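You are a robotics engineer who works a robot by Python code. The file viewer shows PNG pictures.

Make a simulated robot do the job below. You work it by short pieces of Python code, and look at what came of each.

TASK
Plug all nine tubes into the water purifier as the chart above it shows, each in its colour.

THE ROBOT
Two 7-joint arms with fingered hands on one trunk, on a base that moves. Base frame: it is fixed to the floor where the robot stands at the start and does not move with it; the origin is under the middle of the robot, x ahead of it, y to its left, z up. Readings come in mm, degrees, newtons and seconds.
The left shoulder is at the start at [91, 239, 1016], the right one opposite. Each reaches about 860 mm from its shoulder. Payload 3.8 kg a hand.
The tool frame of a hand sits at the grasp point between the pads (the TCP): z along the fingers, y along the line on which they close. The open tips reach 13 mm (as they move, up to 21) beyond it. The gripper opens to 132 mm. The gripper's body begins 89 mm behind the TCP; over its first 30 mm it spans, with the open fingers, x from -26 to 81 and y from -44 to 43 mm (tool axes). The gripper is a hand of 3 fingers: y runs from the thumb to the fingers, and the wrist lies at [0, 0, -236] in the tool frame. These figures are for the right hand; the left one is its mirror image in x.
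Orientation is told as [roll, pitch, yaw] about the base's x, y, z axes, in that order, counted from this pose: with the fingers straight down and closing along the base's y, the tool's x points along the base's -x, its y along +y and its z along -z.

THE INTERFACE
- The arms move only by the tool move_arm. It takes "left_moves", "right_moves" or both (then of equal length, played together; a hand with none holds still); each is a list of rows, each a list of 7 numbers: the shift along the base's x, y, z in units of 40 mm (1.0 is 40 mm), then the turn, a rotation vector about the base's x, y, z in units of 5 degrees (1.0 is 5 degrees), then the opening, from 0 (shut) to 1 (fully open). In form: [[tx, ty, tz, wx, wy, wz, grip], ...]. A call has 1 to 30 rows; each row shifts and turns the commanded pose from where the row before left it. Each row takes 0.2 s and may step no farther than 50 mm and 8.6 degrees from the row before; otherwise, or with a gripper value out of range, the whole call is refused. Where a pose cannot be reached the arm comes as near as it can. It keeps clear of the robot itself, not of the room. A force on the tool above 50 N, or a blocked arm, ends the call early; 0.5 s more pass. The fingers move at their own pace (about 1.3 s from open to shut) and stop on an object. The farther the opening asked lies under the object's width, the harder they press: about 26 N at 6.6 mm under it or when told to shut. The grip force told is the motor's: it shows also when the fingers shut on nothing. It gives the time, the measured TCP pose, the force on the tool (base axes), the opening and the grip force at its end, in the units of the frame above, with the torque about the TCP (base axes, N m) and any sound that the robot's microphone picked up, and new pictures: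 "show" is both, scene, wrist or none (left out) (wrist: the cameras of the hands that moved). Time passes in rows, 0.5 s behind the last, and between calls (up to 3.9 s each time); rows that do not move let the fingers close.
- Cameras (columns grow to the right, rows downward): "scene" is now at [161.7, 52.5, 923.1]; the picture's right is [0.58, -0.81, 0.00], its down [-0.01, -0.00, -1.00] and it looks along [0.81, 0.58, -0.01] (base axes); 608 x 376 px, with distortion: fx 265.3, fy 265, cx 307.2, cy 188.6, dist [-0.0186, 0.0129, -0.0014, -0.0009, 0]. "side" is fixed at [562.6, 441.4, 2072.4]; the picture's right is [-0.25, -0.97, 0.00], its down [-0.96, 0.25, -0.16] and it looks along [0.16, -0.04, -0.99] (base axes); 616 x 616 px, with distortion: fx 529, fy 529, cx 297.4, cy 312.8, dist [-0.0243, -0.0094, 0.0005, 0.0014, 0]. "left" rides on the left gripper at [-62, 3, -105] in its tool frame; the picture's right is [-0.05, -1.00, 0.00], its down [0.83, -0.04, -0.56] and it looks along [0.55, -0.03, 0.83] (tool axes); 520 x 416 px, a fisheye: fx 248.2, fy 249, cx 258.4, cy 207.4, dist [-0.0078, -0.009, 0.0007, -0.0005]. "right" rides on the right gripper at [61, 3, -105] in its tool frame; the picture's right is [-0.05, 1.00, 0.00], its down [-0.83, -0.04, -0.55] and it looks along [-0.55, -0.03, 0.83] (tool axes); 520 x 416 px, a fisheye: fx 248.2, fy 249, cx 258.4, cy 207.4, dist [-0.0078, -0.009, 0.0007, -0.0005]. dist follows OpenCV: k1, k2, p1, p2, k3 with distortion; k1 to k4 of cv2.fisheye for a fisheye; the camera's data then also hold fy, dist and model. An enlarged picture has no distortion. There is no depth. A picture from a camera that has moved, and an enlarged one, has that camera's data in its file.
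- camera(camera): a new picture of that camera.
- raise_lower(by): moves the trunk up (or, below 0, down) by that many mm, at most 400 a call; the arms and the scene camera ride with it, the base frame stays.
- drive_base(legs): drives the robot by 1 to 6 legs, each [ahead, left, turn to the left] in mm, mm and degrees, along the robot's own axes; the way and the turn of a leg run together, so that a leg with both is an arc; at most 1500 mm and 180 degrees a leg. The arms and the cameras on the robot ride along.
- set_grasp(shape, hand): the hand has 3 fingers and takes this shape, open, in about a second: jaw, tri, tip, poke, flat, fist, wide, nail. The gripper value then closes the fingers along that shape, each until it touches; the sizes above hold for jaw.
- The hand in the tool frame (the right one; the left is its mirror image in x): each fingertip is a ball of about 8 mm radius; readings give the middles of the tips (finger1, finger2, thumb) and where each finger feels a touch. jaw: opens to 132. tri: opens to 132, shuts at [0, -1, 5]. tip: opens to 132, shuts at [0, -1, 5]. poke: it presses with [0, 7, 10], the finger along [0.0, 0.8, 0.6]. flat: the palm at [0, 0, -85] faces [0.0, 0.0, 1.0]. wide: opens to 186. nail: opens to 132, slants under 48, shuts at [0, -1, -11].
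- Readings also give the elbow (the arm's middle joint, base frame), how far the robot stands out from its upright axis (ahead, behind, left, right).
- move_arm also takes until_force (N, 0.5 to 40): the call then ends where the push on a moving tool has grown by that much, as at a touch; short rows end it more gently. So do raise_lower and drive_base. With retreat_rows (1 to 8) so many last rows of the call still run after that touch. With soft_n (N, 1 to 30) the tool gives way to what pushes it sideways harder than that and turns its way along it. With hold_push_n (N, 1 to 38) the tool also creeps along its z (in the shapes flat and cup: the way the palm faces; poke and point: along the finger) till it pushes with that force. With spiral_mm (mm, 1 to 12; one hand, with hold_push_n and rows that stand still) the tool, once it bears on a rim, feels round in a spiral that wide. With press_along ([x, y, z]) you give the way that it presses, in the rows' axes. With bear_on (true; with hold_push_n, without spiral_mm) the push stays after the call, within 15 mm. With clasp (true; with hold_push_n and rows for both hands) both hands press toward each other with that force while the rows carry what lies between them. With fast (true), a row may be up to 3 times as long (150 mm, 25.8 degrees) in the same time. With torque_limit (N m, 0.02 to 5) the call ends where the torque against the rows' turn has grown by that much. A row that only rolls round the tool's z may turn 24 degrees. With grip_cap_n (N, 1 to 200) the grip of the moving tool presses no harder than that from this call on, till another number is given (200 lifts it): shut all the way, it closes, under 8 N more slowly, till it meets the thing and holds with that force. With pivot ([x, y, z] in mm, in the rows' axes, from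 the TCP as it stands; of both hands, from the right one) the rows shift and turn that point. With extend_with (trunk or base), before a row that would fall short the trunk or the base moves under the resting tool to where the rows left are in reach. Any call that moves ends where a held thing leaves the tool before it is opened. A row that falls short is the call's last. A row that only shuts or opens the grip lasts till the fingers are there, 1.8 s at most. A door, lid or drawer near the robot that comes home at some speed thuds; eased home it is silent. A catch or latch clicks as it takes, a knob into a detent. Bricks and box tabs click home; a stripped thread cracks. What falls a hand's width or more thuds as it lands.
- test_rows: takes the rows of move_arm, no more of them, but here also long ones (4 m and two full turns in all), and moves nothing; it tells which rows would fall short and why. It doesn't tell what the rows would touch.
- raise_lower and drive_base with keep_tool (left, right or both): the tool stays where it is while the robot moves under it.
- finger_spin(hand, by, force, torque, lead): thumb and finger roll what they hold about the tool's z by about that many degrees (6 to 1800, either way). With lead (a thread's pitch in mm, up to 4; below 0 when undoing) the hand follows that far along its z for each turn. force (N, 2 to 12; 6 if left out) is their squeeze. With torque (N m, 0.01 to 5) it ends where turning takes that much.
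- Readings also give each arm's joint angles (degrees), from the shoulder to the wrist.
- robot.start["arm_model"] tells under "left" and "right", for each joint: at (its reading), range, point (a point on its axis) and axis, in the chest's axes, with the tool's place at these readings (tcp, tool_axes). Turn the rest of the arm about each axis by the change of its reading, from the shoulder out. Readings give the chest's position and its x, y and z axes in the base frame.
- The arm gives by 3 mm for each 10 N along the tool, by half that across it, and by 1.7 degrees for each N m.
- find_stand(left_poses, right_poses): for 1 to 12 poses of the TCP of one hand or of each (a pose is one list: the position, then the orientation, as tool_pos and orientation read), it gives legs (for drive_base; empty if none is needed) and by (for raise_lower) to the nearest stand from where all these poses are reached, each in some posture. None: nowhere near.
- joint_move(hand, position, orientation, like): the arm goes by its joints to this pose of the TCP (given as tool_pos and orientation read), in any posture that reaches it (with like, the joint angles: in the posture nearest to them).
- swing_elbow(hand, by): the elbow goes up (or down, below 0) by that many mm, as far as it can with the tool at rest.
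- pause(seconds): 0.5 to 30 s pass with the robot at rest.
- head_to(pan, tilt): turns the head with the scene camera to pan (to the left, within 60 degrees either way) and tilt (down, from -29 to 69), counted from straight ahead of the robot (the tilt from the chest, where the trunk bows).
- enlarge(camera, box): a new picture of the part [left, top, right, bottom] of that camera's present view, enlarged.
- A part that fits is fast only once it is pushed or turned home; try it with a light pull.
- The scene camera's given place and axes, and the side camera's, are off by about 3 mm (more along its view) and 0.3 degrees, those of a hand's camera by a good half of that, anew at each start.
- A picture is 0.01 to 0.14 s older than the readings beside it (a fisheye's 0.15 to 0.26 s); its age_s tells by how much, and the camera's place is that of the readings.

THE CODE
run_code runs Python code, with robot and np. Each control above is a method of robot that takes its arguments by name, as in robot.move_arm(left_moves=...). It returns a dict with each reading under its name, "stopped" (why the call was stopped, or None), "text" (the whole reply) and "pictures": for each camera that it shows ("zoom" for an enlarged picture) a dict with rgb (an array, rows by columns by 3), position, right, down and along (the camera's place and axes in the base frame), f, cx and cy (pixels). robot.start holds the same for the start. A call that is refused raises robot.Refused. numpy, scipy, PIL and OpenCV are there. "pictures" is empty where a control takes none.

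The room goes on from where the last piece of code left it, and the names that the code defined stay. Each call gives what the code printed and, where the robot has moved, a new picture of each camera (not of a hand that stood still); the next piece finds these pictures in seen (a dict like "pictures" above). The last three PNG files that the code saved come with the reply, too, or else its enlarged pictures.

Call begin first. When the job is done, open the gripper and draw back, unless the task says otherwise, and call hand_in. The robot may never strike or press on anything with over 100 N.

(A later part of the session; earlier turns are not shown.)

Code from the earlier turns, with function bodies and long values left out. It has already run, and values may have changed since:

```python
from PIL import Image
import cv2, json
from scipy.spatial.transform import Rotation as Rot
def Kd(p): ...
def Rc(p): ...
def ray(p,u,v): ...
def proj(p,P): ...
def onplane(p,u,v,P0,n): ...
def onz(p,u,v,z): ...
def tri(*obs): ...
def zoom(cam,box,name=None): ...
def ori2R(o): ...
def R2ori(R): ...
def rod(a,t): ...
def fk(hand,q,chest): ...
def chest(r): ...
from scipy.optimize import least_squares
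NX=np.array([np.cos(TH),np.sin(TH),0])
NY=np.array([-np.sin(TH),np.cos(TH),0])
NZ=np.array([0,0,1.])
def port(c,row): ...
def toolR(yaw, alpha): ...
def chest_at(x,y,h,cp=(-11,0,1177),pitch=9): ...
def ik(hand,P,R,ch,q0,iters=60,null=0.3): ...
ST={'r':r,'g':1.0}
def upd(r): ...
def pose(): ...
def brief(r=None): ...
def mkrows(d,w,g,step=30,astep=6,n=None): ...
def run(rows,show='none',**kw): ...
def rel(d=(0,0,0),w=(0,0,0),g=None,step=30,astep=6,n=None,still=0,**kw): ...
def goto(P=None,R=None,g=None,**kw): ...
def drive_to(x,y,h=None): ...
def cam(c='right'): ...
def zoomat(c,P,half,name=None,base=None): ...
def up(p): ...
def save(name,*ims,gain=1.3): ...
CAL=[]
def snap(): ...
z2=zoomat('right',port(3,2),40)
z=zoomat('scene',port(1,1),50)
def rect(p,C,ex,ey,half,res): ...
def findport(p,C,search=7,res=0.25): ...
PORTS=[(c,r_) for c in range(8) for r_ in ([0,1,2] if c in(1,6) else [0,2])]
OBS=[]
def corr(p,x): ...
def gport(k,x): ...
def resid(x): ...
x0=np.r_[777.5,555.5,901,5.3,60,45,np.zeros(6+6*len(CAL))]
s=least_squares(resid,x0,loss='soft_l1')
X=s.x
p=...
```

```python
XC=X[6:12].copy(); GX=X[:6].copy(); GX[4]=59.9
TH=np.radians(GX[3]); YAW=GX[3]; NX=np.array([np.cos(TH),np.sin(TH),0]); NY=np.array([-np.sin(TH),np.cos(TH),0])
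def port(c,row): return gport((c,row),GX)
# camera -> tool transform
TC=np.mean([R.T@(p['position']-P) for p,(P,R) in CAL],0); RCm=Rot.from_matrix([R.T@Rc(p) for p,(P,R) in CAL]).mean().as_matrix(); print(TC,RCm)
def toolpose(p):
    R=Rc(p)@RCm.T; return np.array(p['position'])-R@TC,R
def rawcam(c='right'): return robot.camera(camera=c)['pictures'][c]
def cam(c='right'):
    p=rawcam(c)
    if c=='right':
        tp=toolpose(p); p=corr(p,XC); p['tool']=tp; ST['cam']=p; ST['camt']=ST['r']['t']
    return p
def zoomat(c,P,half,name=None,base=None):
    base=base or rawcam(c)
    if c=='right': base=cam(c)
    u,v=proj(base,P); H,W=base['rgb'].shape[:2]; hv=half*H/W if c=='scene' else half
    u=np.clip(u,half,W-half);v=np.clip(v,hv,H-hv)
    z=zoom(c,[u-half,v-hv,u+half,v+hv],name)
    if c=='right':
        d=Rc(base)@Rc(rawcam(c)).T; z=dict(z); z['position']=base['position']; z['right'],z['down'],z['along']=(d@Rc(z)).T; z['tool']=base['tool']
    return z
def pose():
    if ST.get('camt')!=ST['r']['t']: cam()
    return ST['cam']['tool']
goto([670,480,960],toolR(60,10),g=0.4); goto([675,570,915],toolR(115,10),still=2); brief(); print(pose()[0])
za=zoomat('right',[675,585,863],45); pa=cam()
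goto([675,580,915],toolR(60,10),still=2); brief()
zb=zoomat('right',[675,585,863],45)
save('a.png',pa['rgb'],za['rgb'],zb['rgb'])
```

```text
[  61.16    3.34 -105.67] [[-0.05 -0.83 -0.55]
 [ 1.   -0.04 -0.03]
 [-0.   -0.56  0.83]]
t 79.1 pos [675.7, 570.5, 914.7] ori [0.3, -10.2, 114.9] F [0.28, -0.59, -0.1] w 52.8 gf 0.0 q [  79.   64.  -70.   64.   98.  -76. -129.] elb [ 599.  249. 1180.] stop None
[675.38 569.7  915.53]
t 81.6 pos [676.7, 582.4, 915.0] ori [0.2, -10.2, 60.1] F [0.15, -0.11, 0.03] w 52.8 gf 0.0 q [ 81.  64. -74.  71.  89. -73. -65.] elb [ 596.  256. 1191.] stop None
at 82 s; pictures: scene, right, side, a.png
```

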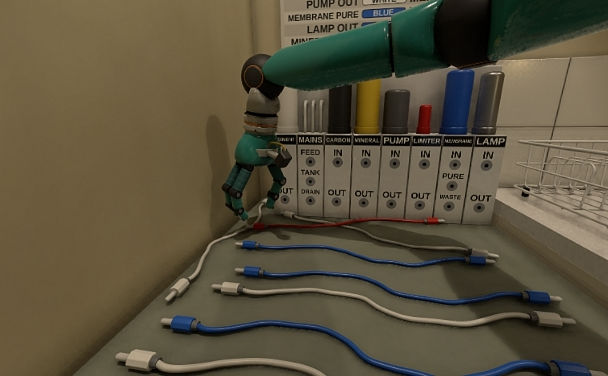

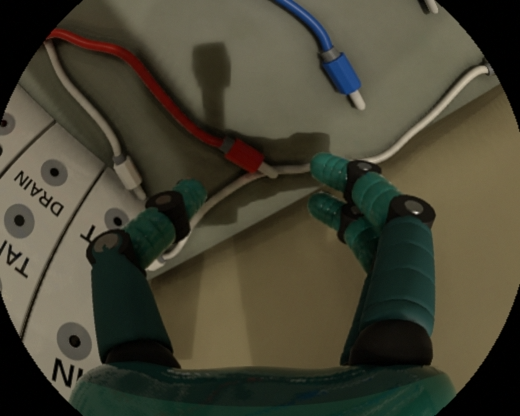

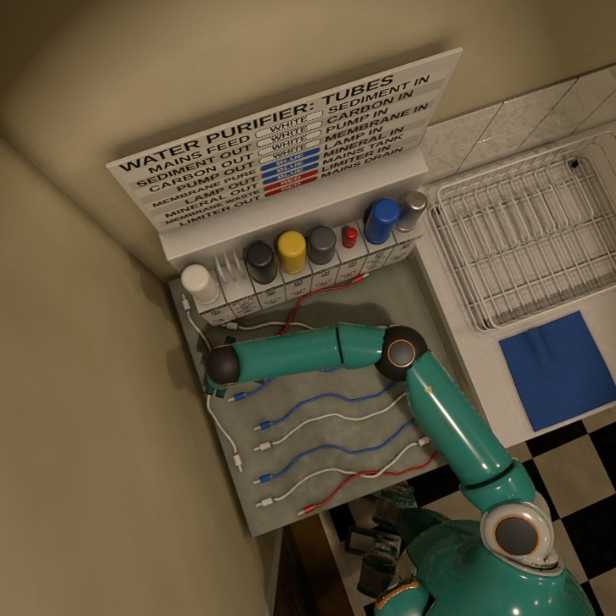

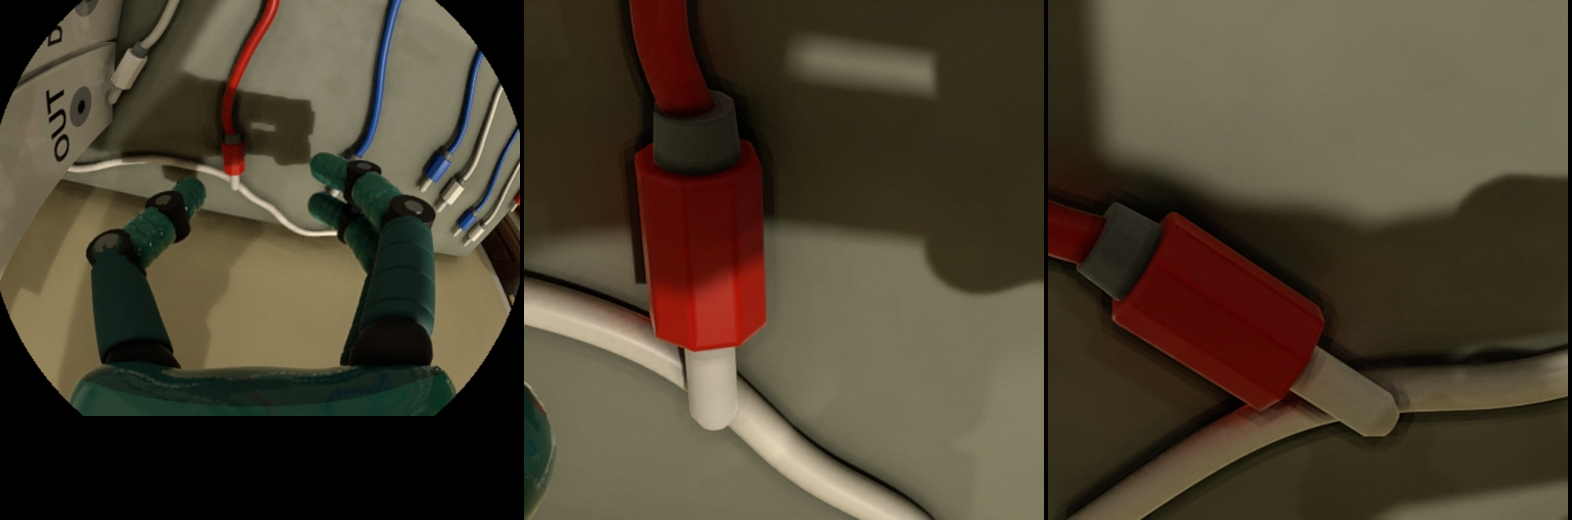

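```python
from scipy.optimize import minimize
from PIL import ImageDraw
DIM=dict(L=24.,a=7.5,Ls=16.,rs=3.2,Lc=6.,rc=5.2)
def plugR(x): return Rot.from_euler('ZYX',[x[3],-x[4],x[5]],degrees=True).as_matrix()
def segs(x,camP,D=None):
    D=D or DIM; R=plugR(x); c=R.T@(camP-x[:3]); L,a=D['L'],D['a']; rv=a/np.cos(np.pi/8); out=[]
    ang=np.arange(8)*np.pi/4; nrm=np.c_[np.cos(ang),np.sin(ang)]; vis=nrm@c[1:]-a>0
    V=rv*np.c_[np.cos(ang+np.pi/8),np.sin(ang+np.pi/8)]
    for i in range(8):
        j=(i+1)%8
        if vis[i] or vis[j]: out.append(([-L+1,*V[i]],[-1,*V[i]],10,1. if vis[i]!=vis[j] else .5))
        for xx,capvis in((0,c[0]>0),(-L,c[0]<-L)):
            if vis[i]: out.append(([xx,*V[i-1]],[xx,*V[i]],4,1. if not capvis else .7))
    phi=np.arctan2(c[2],c[1]); cs=lambda t,r:[r*np.cos(t),r*np.sin(t)]
    hid=max(0,-c[0]/np.hypot(c[1],c[2]))*(a-1)
    for s in(1,-1):
        out.append(([min(hid+1,10),*cs(phi+s*np.pi/2,D['rs'])],[D['Ls']-2.5,*cs(phi+s*np.pi/2,D['rs'])],8,1.))
        out.append(([-L-0.5,*cs(phi+s*np.pi/2,D['rc'])],[-L-D['Lc']+0.5,*cs(phi+s*np.pi/2,D['rc']-0.6)],3,.6))
    f=0 if c[0]<D['Ls'] else np.pi
    for t in np.linspace(-1,1,5)[:-1]:
        out.append(([D['Ls'],*cs(phi+f+t,D['rs']-1.1)],[D['Ls'],*cs(phi+f+t+.5,D['rs']-1.1)],1,1.5))
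        out.append(([-L-D['Lc'],*cs(phi+t,D['rc']-.6)],[-L-D['Lc'],*cs(phi+t+.5,D['rc']-.6)],1,.8))
    A=[];T=[];W=[]
    for p,q,n,w in out:
        p=np.array(p);q=np.array(q);t=(np.arange(n)+.5)/n
        A.append(p+(q-p)*t[:,None]);T.append(np.tile((q-p)/np.linalg.norm(q-p),(n,1)));W+=[w]*n
    return np.vstack(A)@R.T+x[:3],np.vstack(T)@R.T,np.array(W),[(R@np.array(p)+x[:3],R@np.array(q)+x[:3]) for p,q,n,w in out]
def grads(p,sig):
    key=('g',sig)
    if key not in p:
        im=np.log(p['rgb'].astype(np.float32)+15); im=cv2.GaussianBlur(im,(0,0),sig)
        p[key]=np.dstack([cv2.Sobel(im,cv2.CV_32F,1,0),cv2.Sobel(im,cv2.CV_32F,0,1)])*sig/8*2.5
    return p[key]
def score(x,ps,sig,D=None):
    s=0
    for p in ps:
        A,T,W,_=segs(x,np.array(p['position']),D); uv=proj(p,np.vstack([A,A+T*.5])); n=len(A); t=uv[n:]-uv[:n]; uv=uv[:n]; t/=np.linalg.norm(t,axis=1)[:,None]+1e-9
        G=grads(p,sig); u=uv.astype(np.float32)
        gx=cv2.remap(G[...,:3].copy() if False else p.setdefault(('gx',sig),np.ascontiguousarray(G[...,:3])) if ('gx',sig) not in p else p[('gx',sig)],u[:,:1],u[:,1:],cv2.INTER_LINEAR)[:,0]
        if ('gy',sig) not in p: p[('gy',sig)]=np.ascontiguousarray(G[...,3:])
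        gy=cv2.remap(p[('gy',sig)],u[:,:1],u[:,1:],cv2.INTER_LINEAR)[:,0]
        gn=np.linalg.norm(gx*-t[:,1:]+gy*t[:,:1],axis=1); gt=np.linalg.norm(gx*t[:,:1]+gy*t[:,1:],axis=1)
        v=np.maximum(gn-gt,0); s+=(W*np.sqrt(v/(v+0.5))).sum()/W.sum()
    return s/len(ps)
def overlay(p,x,D=None,col=(0,255,0),gain=1.5):
    im=np.clip(p['rgb']*gain,0,255).astype(np.uint8).copy()
    A,T,W,_=segs(x,np.array(p['position']),D)
    for u,v in proj(p,A): cv2.circle(im,(int(round(u*4)),int(round(v*4))),5,col,-1,cv2.LINE_AA,2)
    return im
def nm(f,x0,steps,iters=400):
    x0=np.array(x0,float); sim=np.vstack([x0,x0+np.diag(steps)])
    r=minimize(f,x0,method='Nelder-Mead',options=dict(initial_simplex=sim,maxfev=iters,xatol=.02,fatol=1e-4,adaptive=True)); return r.x,r.fun
tip,e=tri((za,189,428),(zb,342,424)); print(tip,e)
fr,e=tri((za,190,350),(zb,256,362)); print(fr,e)
re_,e=tri((za,181,176),(zb,95,258)); print(re_,e,np.linalg.norm(fr-re_))
d=fr-re_; x=np.r_[fr-NZ*7.5,np.degrees(np.arctan2(d[1],d[0])),0,0]
keys=list(DIM); v=np.r_[x,[DIM[k] for k in keys]]
for sig in [6,3,1.5,1.5]:
    v,f=nm(lambda v:-score(v[:6],[za,zb],sig,dict(zip(keys,v[6:]))),v,np.r_[1,1,1,2,2,3,1,.3,1,.2,.5,.3]*sig/4,1500); print(sig,v,f)
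D=dict(zip(keys,v[6:])); save('a.png',overlay(za,v[:6],D),overlay(zb,v[:6],D),gain=1)
```

```text
[676.23 608.33 866.93] [0.7, 0.7]
[680.37 594.   868.35] [1.5, 1.5]
[688.94 571.84 867.16] [1.4, 1.4] 23.78559551478833
6 [681.91 593.9  865.2  112.04   3.83  -8.05  23.73   6.76  15.11   2.93   5.55   5.15] -0.6707413499500603
3 [682.05 593.83 864.82 111.76   2.95  -8.15  23.47   6.86  15.65   3.19   5.75   5.18] -0.6700517655400109
1.5 [682.17 593.67 864.84 111.79   3.43  -9.49  23.39   6.98  15.76   3.25   5.75   5.18] -0.634686047065504
1.5 [682.18 593.67 864.83 111.75   3.37  -9.51  23.4    6.98  15.79   3.25   5.78   5.18] -0.6348872021608156
at 82 s; pictures: a.png
```

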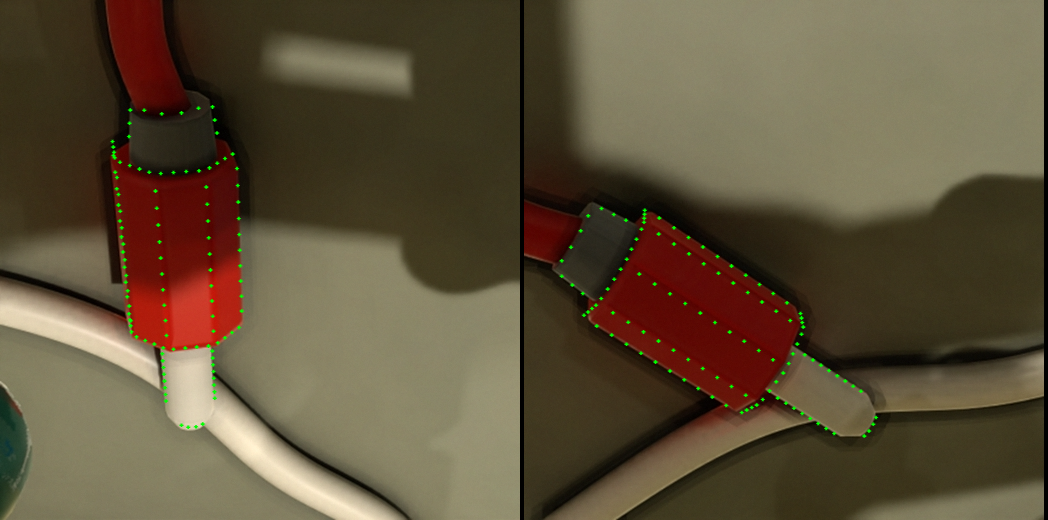

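```python
DIM.update(L=23.7,a=7.0,Ls=15.9,rs=3.22,Lc=5.9,rc=5.2)
ZT=856.
def fitplug(ps,x0,sd,sigs=(5,2.5,1.5),lam=0.004):
    x0=np.array(x0,float); sd=np.array(sd,float); x=x0.copy()
    for sig in sigs:
        x,f=nm(lambda v:-score(v,ps,sig)+lam*(((v-x0)/sd)**2).sum(),x,np.minimum(np.array([1,1,1,3,3,4.])*sig/4,sd),500)
    return x,score(x,ps,sigs[-1])
def grasppose(x,alpha=8,back=19,dyaw=6):
    R=toolR(x[3]+dyaw,alpha); ax=plugR(x)[:,0]; ax[2]=0; ax/=np.linalg.norm(ax)
    C=x[:3]-ax*back; C[2]=0
    # tip balls sit at z=5 in the tool frame
    P=C-R[:,2]*4.7; P[2]=ZT+8+5*np.cos(np.radians(alpha))+12*np.sin(np.radians(alpha))
    return P,R
def servo(P,R=None,tol=0.4,n=3,**kw):
    for i in range(n):
        goto(P,R,**kw); p,Rr=pose()
        ea=0 if R is None else np.degrees(Rot.from_matrix(R@Rr.T).magnitude())
        if ST['r']['stopped'] or (np.linalg.norm(P-p)<tol and ea<0.5): break
    return P-p,ea
xp=v[:6].copy()
P,R=grasppose(xp); print(P)
print(servo(P+NZ*22,R,g=0.27)); brief()
z=zoomat('right',xp[:3]-plugR(xp)[:,0]*8,55); x1,s=fitplug([z],xp,[2,2,1,4,3,5]); print(x1,s)
save('a.png',ST['cam']['rgb'],overlay(z,x1,gain=1))
```

```text
[689.53 575.44 870.62]
(array([-0.09, -0.06, -0.28]), np.float64(0.1374583495959127))
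t 84.1 pos [689.1, 576.1, 891.6] ori [-0.2, -8.0, 117.7] F [-0.2, -0.7, 0.2] w 35.6 gf 0.2 q [  78.   59.  -70.   56.   97.  -77. -136.] elb [ 593.  271. 1165.] stop None
[681.34 594.65 864.88 111.81   3.18 -10.02] 0.6533573142157633
at 84 s; pictures: scene, right, side, a.png
```

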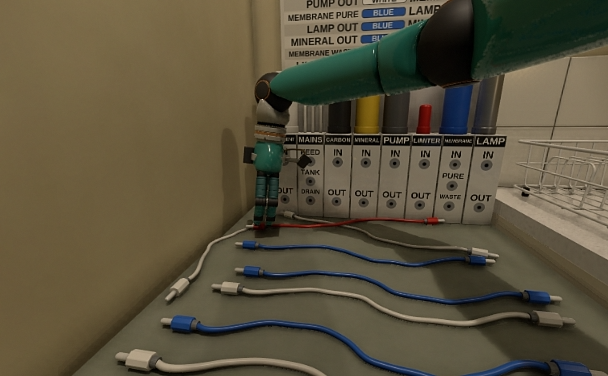

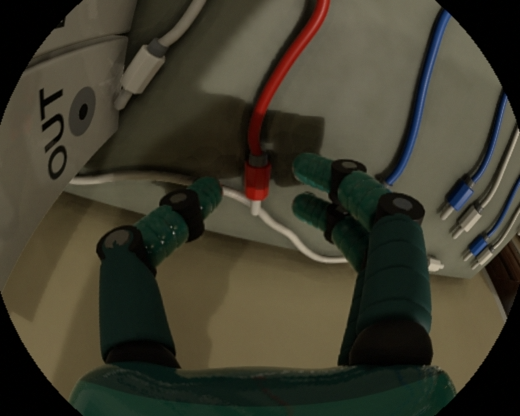

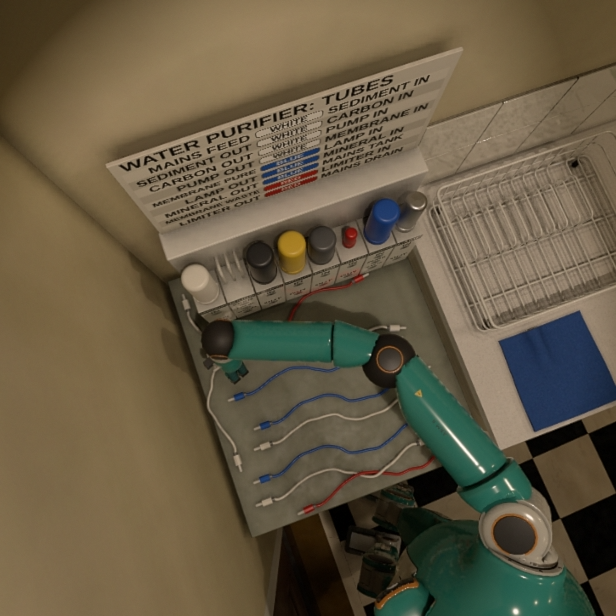

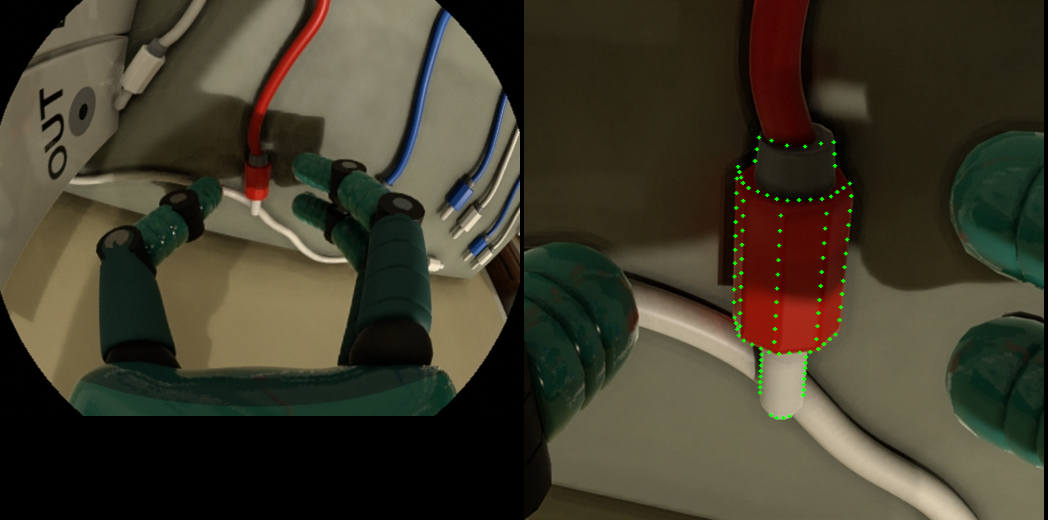

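```python
xp=x1; P,R=grasppose(xp)
servo(P+NZ*8,R)
r=rel([0,0,-14],n=14,until_force=2.0); brief(); print(pose()[0],P)
z=zoomat('right',xp[:3]-plugR(xp)[:,0]*8,60); zsn=zoomat('scene',xp[:3],25)
save('a.png',z['rgb'],zsn['rgb'])
```

```text
STOPPED stopped in row 5 (right hand): the force on the tool changed by as much as was asked; the commanded pose now lies on the row's line, as far along as the tool got
t 87.2 pos [686.6, 575.5, 875.7] ori [-0.1, -7.9, 117.7] F [0.4, -0.6, 0.7] w 35.0 gf 0.1 q [  78.   58.  -72.   56.   98.  -75. -136.] elb [ 590.  274. 1161.] stop stopped in row 5 (right hand): the force on the tool changed by as much as was asked; the commanded pose now lies on the row's line, as far along as the tool got
   > right_touch: [[15.9, 24.2, 14.4], -, -]
   > stopped in row 5 (right hand): the force on the tool changed by as much as was asked; the commanded pose now lies on the row's line, as far along as the tool got
[686.56 576.38 876.7 ] [688.7  576.44 870.62]
at 87 s; pictures: scene, right, side, a.png
```

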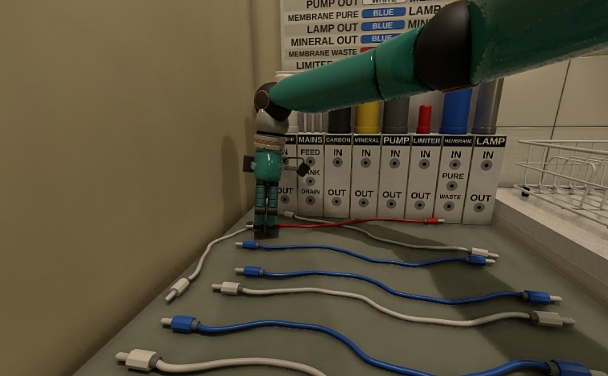

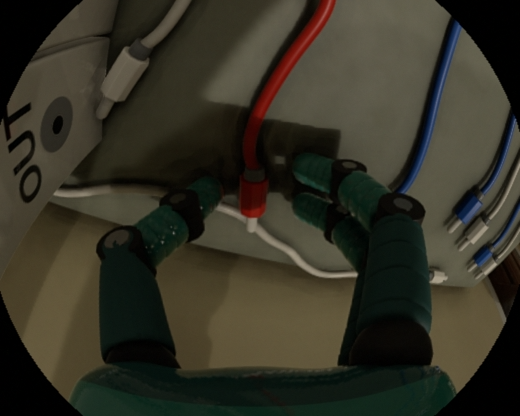

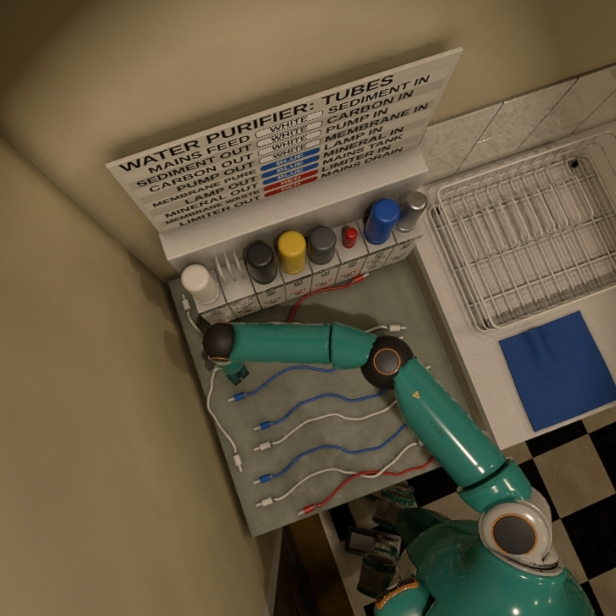

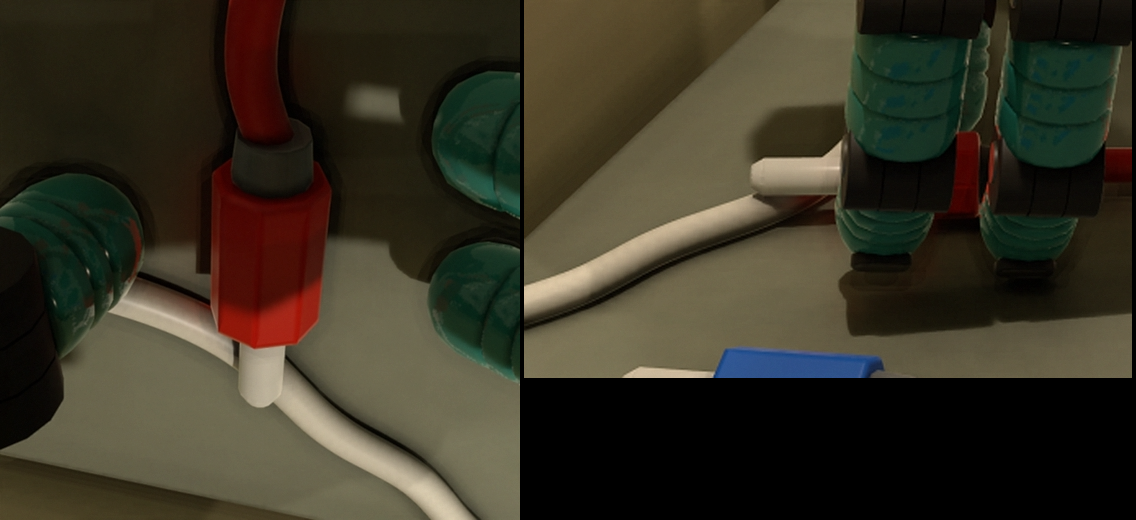

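```python
def toolzoom(half=62,pt=(-3,0,10)):
    P,R=pose(); return zoomat('right',P+R@np.array(pt),half)
def tolocal(x,tp):
    P,R=tp; return R.T@(x[:3]-P),R.T@plugR(x)
def toworld(loc,tp):
    P,R=tp; e=Rot.from_matrix(R@loc[1]).as_euler('ZYX',degrees=True); return np.r_[P+R@loc[0],e[0],-e[1],e[2]]
rel([1.5,0.7,0.3]); print(pose()[0])
r=rel(g=0.0,grip_cap_n=12,still=2); brief(); print(r['right_fingertips'],pose()[0])
z=toolzoom(); zsn=zoomat('scene',xp[:3],25)
x2,s=fitplug([z],xp,[3,3,2,6,5,10]); print(x2,s,tolocal(x2,z['tool']))
save('a.png',overlay(z,x2,gain=1),zsn['rgb'])
```

```text
[689.18 576.09 876.96]
t 89.6 pos [688.6, 576.8, 878.3] ori [-0.1, -7.9, 117.7] F [-0.07, 0.03, 0.65] w 6.9 gf 12.0 q [  78.   58.  -72.   55.   98.  -75. -136.] elb [ 588.  276. 1158.] stop None
   > right_touch: [[11.6, 5.9, 7.2], [-11.1, 8.6, 8.6], [0.1, -5.5, 5.2]]
[[12.1, 10.8, 6.3], [-11.1, 12.6, 4.5], [-0.4, -11.4, 4.0]] [689.26 576.33 877.33]
[681.89 594.95 863.74 114.2    2.09   0.97] 0.3427785012273856 (array([-17.86,  -2.1 ,  16.2 ]), array([[-0.99, -0.06, -0.1 ],
       [-0.06,  1.  , -0.02],
       [ 0.1 , -0.01, -0.99]]))
at 90 s; pictures: scene, right, side, a.png
```

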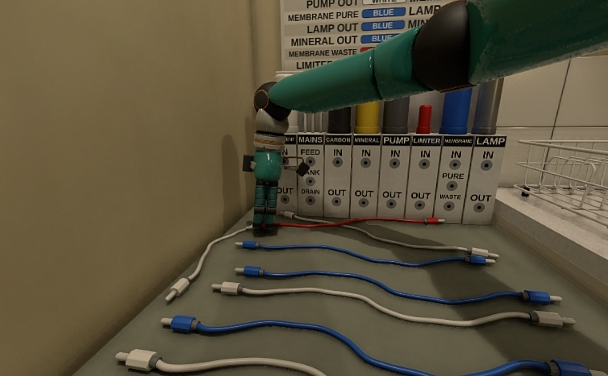

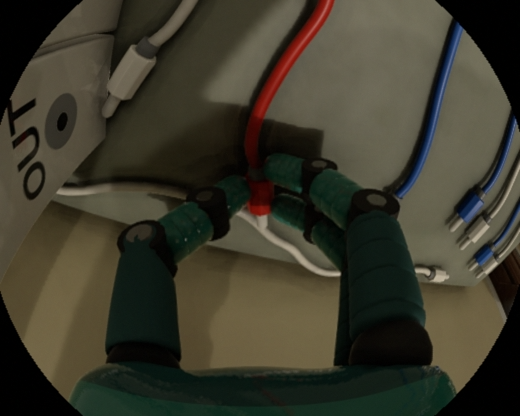

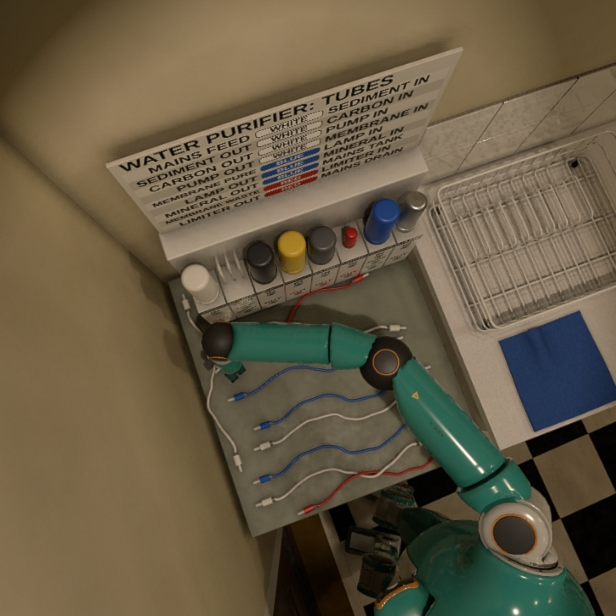

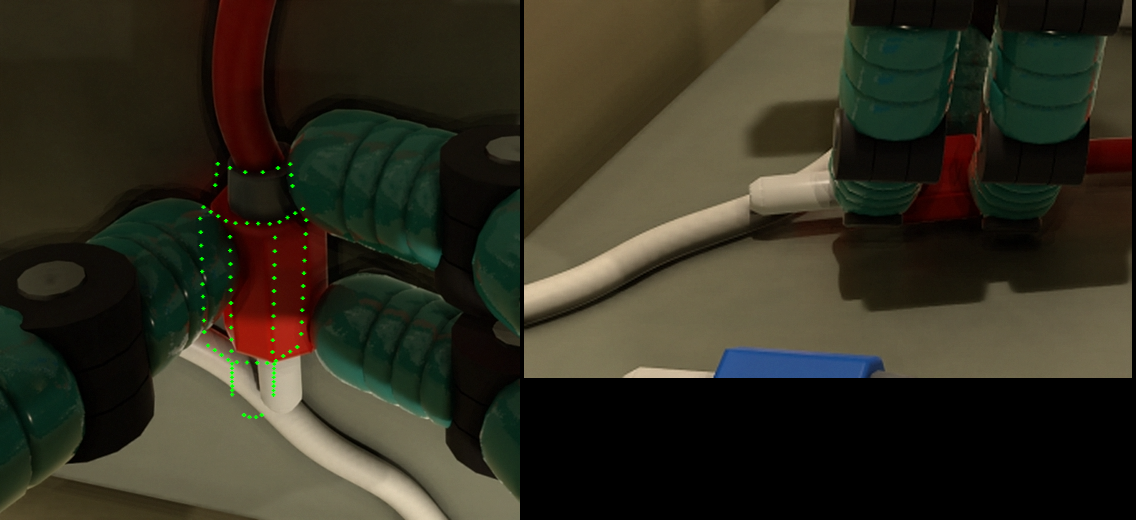

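```python
rel(g=0.27); rel([0,0,60]); brief()
goto([560,450,1000],toolR(20,0)); goto([500,420,1070],toolR(14,0),g=0.13); brief()
ims=[]
for sh in ['tip','nail']:
    upd(robot.set_grasp(shape=sh,hand='right'))
    for g in [0.28,0.105]:
        r=rel(g=g,still=2); print(sh,g,r['right_fingertips'])
        P,R=pose(); z=zoomat('scene',P+NZ*8,55); im=z['rgb'].copy()
        for t in r['right_fingertips']:
            c=P+R@np.array(t); u,v=proj(z,c); rr=np.linalg.norm(proj(z,c+NZ*8)-[u,v]); cv2.circle(im,(int(u),int(v)),int(rr),(255,255,0),1)
        ims.append(im)
save('a.png',*ims[:2],gain=1.6); save('b.png',*ims[2:],gain=1.6)
```

```text
t 91.4 pos [689.4, 577.0, 937.3] ori [-0.1, -7.9, 117.7] F [0.1, 0.2, 0.1] w 36.0 gf 0.2 q [  82.   61.  -70.   58.   98.  -81. -134.] elb [ 593.  268. 1186.] stop None
t 96.5 pos [500.9, 418.4, 1069.6] ori [-0.1, -0.3, 14.3] F [0.9, 0.5, -0.2] w 15.6 gf 0.0 q [ 96.  88. -69. 121. 109. -93.  11.] elb [ 601.  136. 1287.] stop None
tip 0.28 [[11.8, 25.9, 5.4], [-12.3, 25.4, 5.1], [0.5, -27.9, 3.8]]
tip 0.105 [[12.1, 14.5, 4.2], [-12.0, 14.5, 4.9], [-0.1, -15.1, 3.8]]
nail 0.28 [[11.8, 25.9, -10.2], [-11.6, 26.4, -10.8], [0.5, -27.7, -12.6]]
nail 0.105 [[11.5, 14.9, -11.7], [-12.4, 15.1, -11.5], [-0.1, -16.1, -11.8]]
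at 107 s; pictures: scene, right, side, a.png, b.png
```

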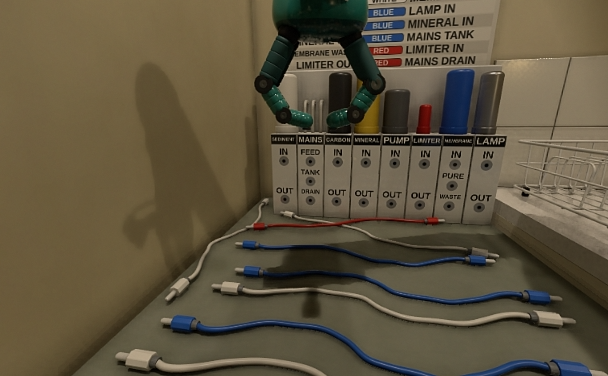

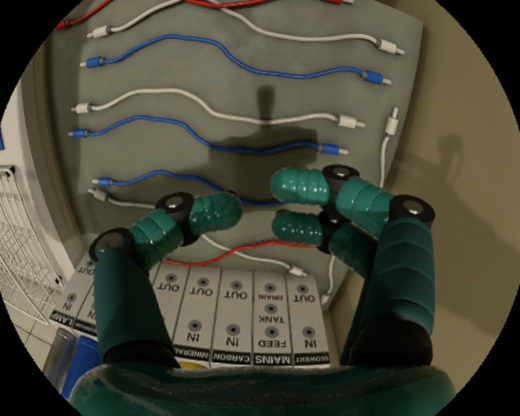

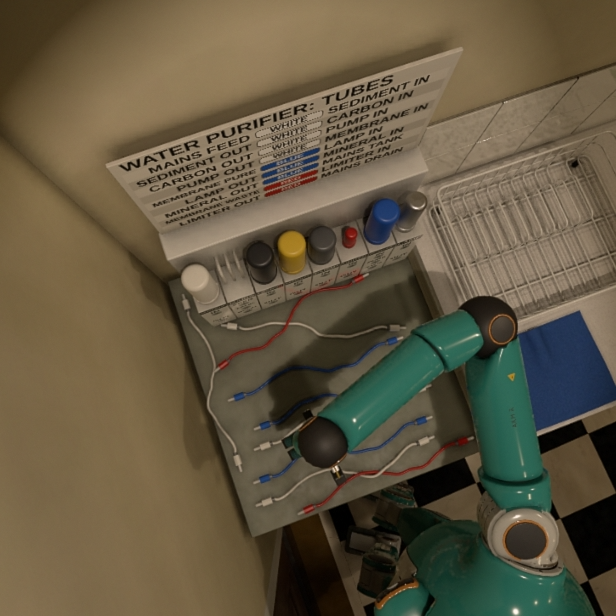

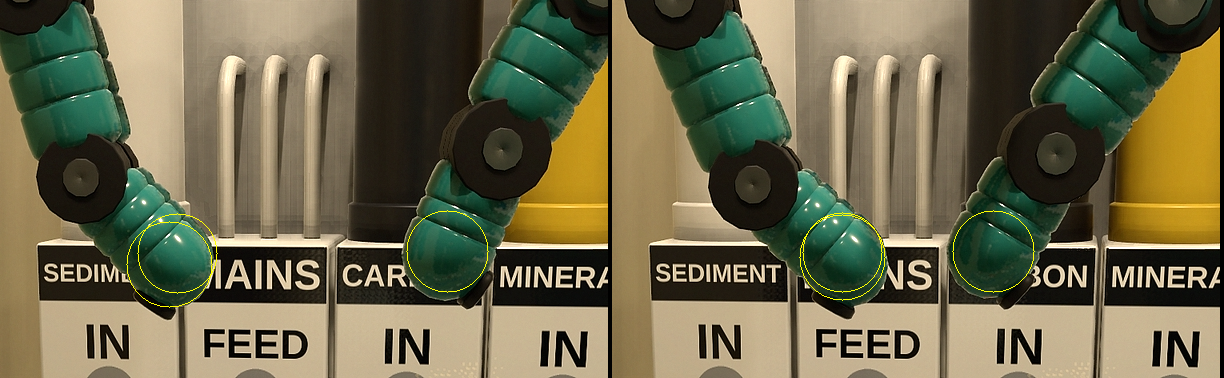

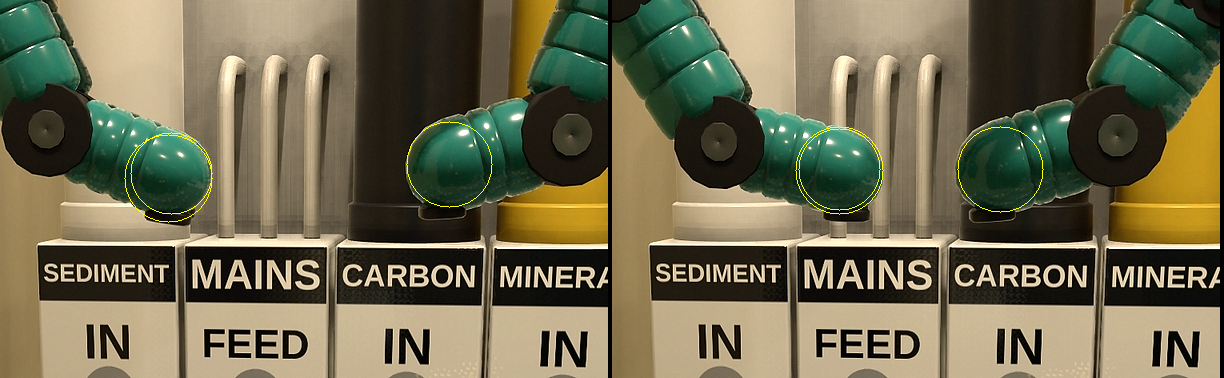

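```python
goto([520,400,990],toolR(100,0),g=0.105,still=2); brief()
upd(robot.head_to(pan=-55,tilt=0))
P,R=pose(); z=zoomat('scene',P+NZ*125,190); im=np.clip(z['rgb']*1.6,0,255).astype(np.uint8)
im=cv2.resize(im,None,fx=2.5,fy=2.5,interpolation=cv2.INTER_CUBIC)
for xx in [-60,-50,-40,-30,-20,0,20,40,60,80]:
    a=proj(z,P+R@np.array([xx,0,20]))*2.5+.75; b=proj(z,P+R@np.array([xx,0,-280]))*2.5+.75; cv2.line(im,tuple(a.astype(int)),tuple(b.astype(int)),(255,255,0) if xx%20==0 else (255,128,0),1)
for zz in range(0,-281,-40):
    a=proj(z,P+R@np.array([-70,0,zz]))*2.5+.75; b=proj(z,P+R@np.array([90,0,zz]))*2.5+.75; cv2.line(im,tuple(a.astype(int)),tuple(b.astype(int)),(0,255,255),1); cv2.putText(im,str(zz),tuple(b.astype(int)),0,0.6,(0,255,255),1)
save('a.png',im[:,400:1200],gain=1)
z=zoomat('side',port(3,2)+NZ*45,55); save('b.png',z['rgb']); ZS3=z
```

```text
t 110.9 pos [520.8, 401.8, 991.0] ori [0.1, 0.2, 100.0] F [0.19, 0.07, -0.05] w 13.6 gf 0.0 q [ 82.  91. -69. 124. 100. -84. -78.] elb [ 604.  118. 1256.] stop None
at 112 s; pictures: scene, right, side, a.png, b.png
```

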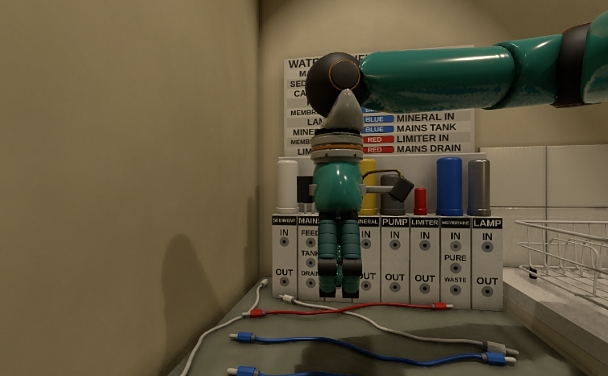

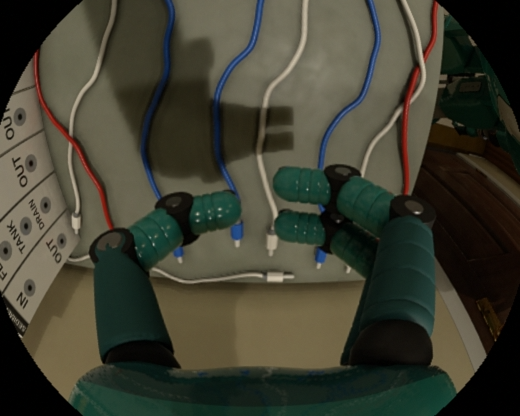

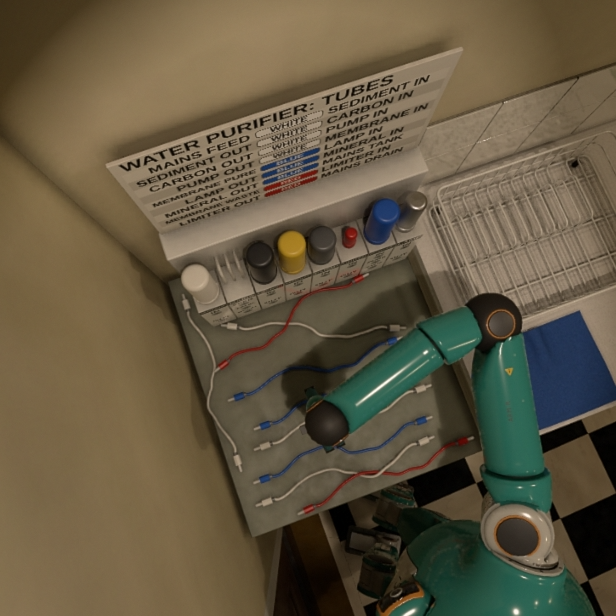

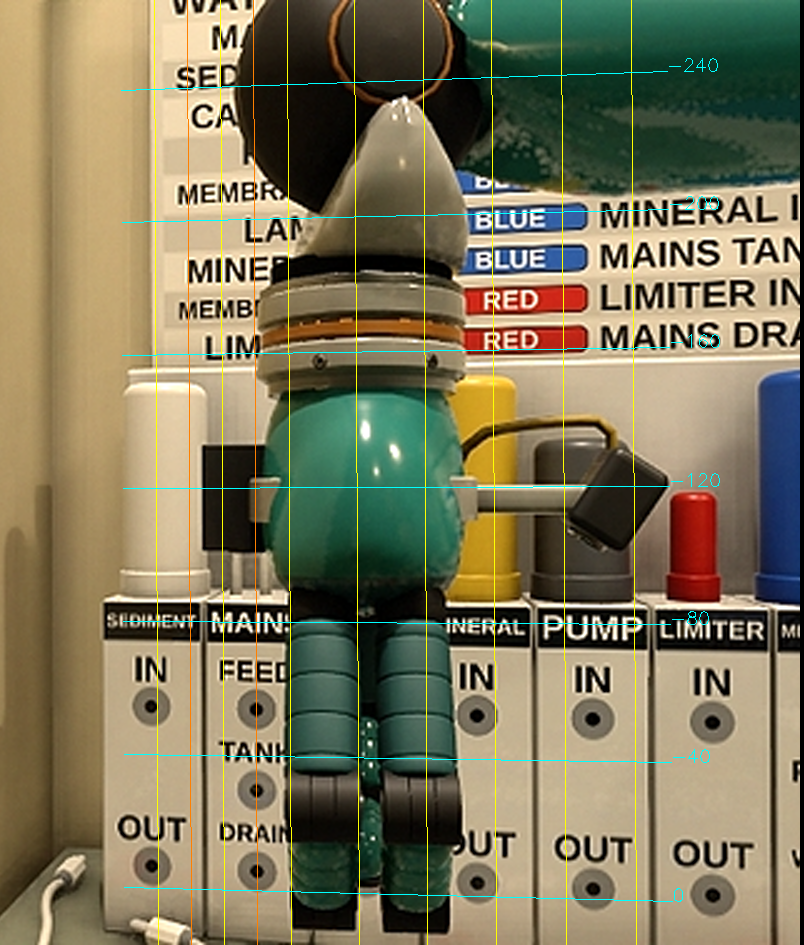

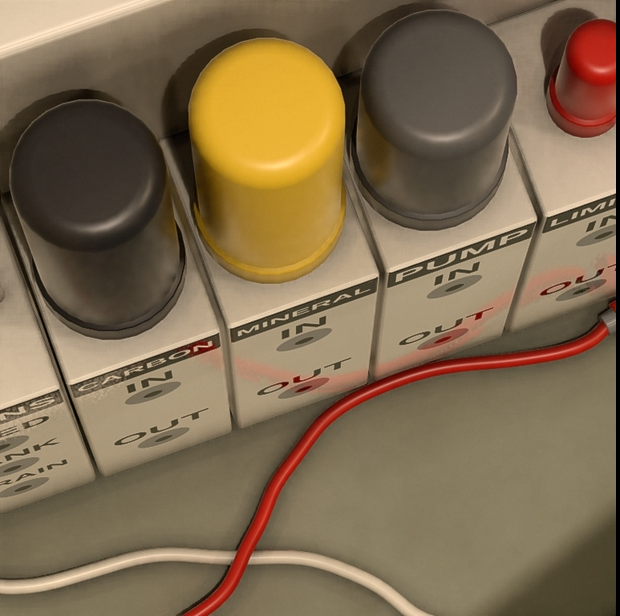

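```python
ZT=858.
upd(robot.head_to(pan=-55,tilt=15))
def grasppose(x,alpha=17,back=19.5,dyaw=6,roll=0):
    R=toolR(x[3]+dyaw,alpha); ax=plugR(x)[:,0]; ax[2]=0; ax/=np.linalg.norm(ax)
    R=Rot.from_rotvec(ax*np.radians(roll)).as_matrix()@R
    C=x[:3]-ax*back; a=np.radians(alpha)
    C[2]=ZT+9.8*np.cos(a)+17*np.sin(a)
    return C+R[:,2]*11.3,R      # ball centres sit at z=-11.3 in the nail shape
P,R=grasppose(xp); print(P)
goto(P+NZ*60,R,g=0.25); servo(P+NZ*25,R); brief()
z=zoomat('right',xp[:3]-plugR(xp)[:,0]*8,55); x1,s=fitplug([z],xp,[3,3,1,8,3,8]); print(x1,s)
save('a.png',ST['cam']['rgb'],overlay(z,x1,gain=1))
```

```text
[687.04 579.47 861.54]
t 117.5 pos [687.1, 581.4, 886.4] ori [0.0, -17.3, 117.7] F [0.2, 0.4, 0.5] w 31.8 gf 0.1 q [  75.   62.  -68.   59.  103.  -69. -139.] elb [ 602.  247. 1160.] stop None
[680.29 593.47 864.35 114.03   1.53 -16.61] 0.6775076564663871
at 118 s; pictures: scene, right, side, a.png
```

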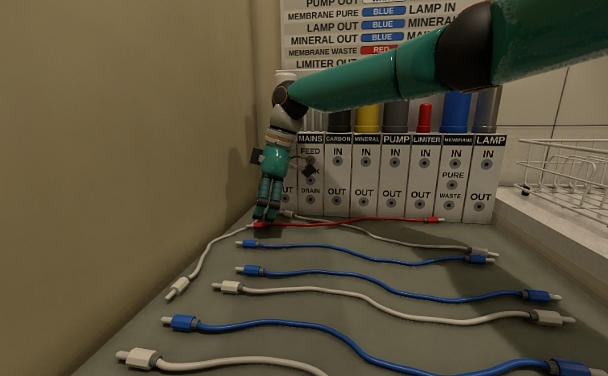

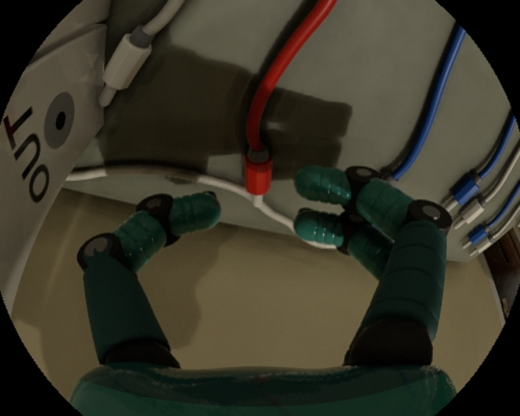

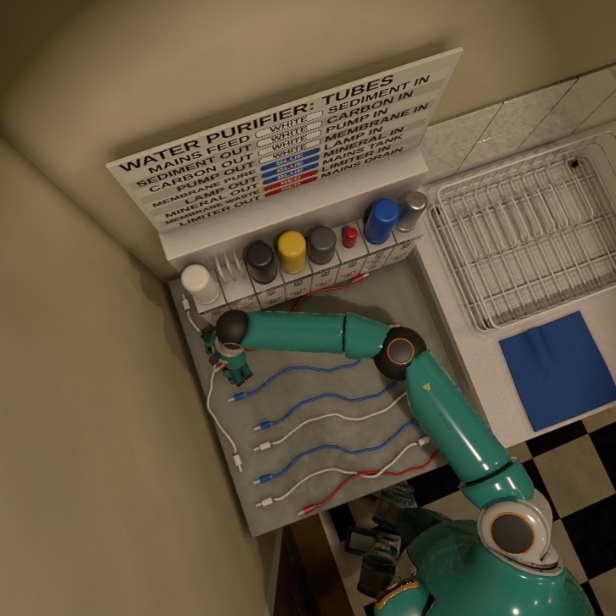

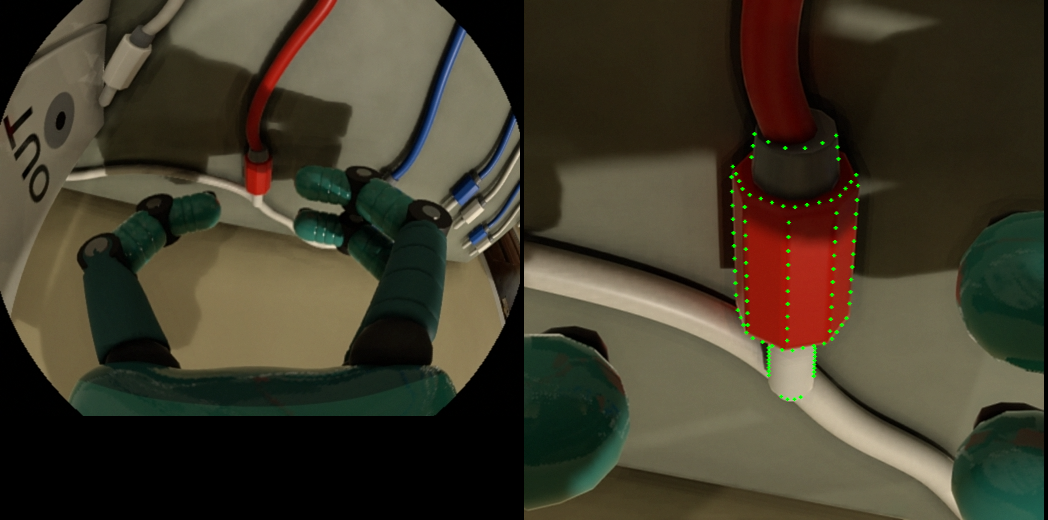

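```python
xp=x1; P,R=grasppose(xp)
servo(P+NZ*5,R)
r=rel([0,0,-10],n=10,until_force=2.5); brief(); print(pose()[0],P)
r=rel(g=0.0,grip_cap_n=10,still=2,hold_push_n=3,press_along=[0,0,-1]); brief(); print(r['right_fingertips'],pose()[0])
z=toolzoom(pt=(-3,0,-3)); zsn=zoomat('scene',xp[:3],25); save('a.png',z['rgb'],zsn['rgb'])
r=rel([0,0,24],step=8,still=2); brief(); print(r['right_fingertips'],pose()[0])
z=toolzoom(pt=(-3,0,-3)); zsn=zoomat('scene',xp[:3]+NZ*24,25); save('b.png',z['rgb'],zsn['rgb'])
```

```text
STOPPED stopped in row 8 (right hand): the force on the tool changed by as much as was asked; the commanded pose now lies on the row's line, as far along as the tool got
t 121.3 pos [686.9, 578.9, 861.4] ori [-0.1, -16.5, 120.1] F [0.5, 0.2, 0.4] w 31.8 gf 0.0 q [  73.   60.  -68.   56.  103.  -69. -143.] elb [ 595.  253. 1143.] stop stopped in row 8 (right hand): the force on the tool changed by as much as was asked; the commanded pose now lies on the row's line, as far along as the tool got
   > right_touch: [[15.7, 20.1, -2.9], -, -]
   > stopped in row 8 (right hand): the force on the tool changed by as much as was asked; the commanded pose now lies on the row's line, as far along as the tool got
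[686.52 576.25 862.08] [686.58 578.52 861.54]
t 123.8 pos [686.4, 578.0, 861.1] ori [-0.2, -16.6, 120.1] F [-0.53, -0.13, 2.99] w 7.3 gf 10.2 q [  72.   60.  -68.   56.  103.  -69. -143.] elb [ 596.  252. 1144.] stop None
   > right_touch: [[9.8, 3.9, -9.4], [-7.8, 5.7, -3.5], [-2.2, -9.1, -6.4]]
[[12.4, 9.3, -11.2], [-12.1, 11.5, -11.1], [-0.3, -14.7, -11.9]] [686.88 577.66 860.91]
t 125.1 pos [686.1, 578.6, 882.8] ori [-0.2, -16.6, 120.1] F [-0.08, -0.22, -0.38] w 7.0 gf 10.4 q [  74.   62.  -67.   58.  103.  -71. -142.] elb [ 600.  248. 1153.] stop None
   > right_touch: [[10.6, 3.9, -9.4], [-7.6, 4.9, -4.4], [-2.6, -7.6, -6.2]]
[[12.4, 9.3, -11.2], [-12.1, 11.5, -11.1], [-0.3, -14.7, -11.9]] [686.58 577.2  884.09]
at 125 s; pictures: scene, right, side, a.png, b.png
```

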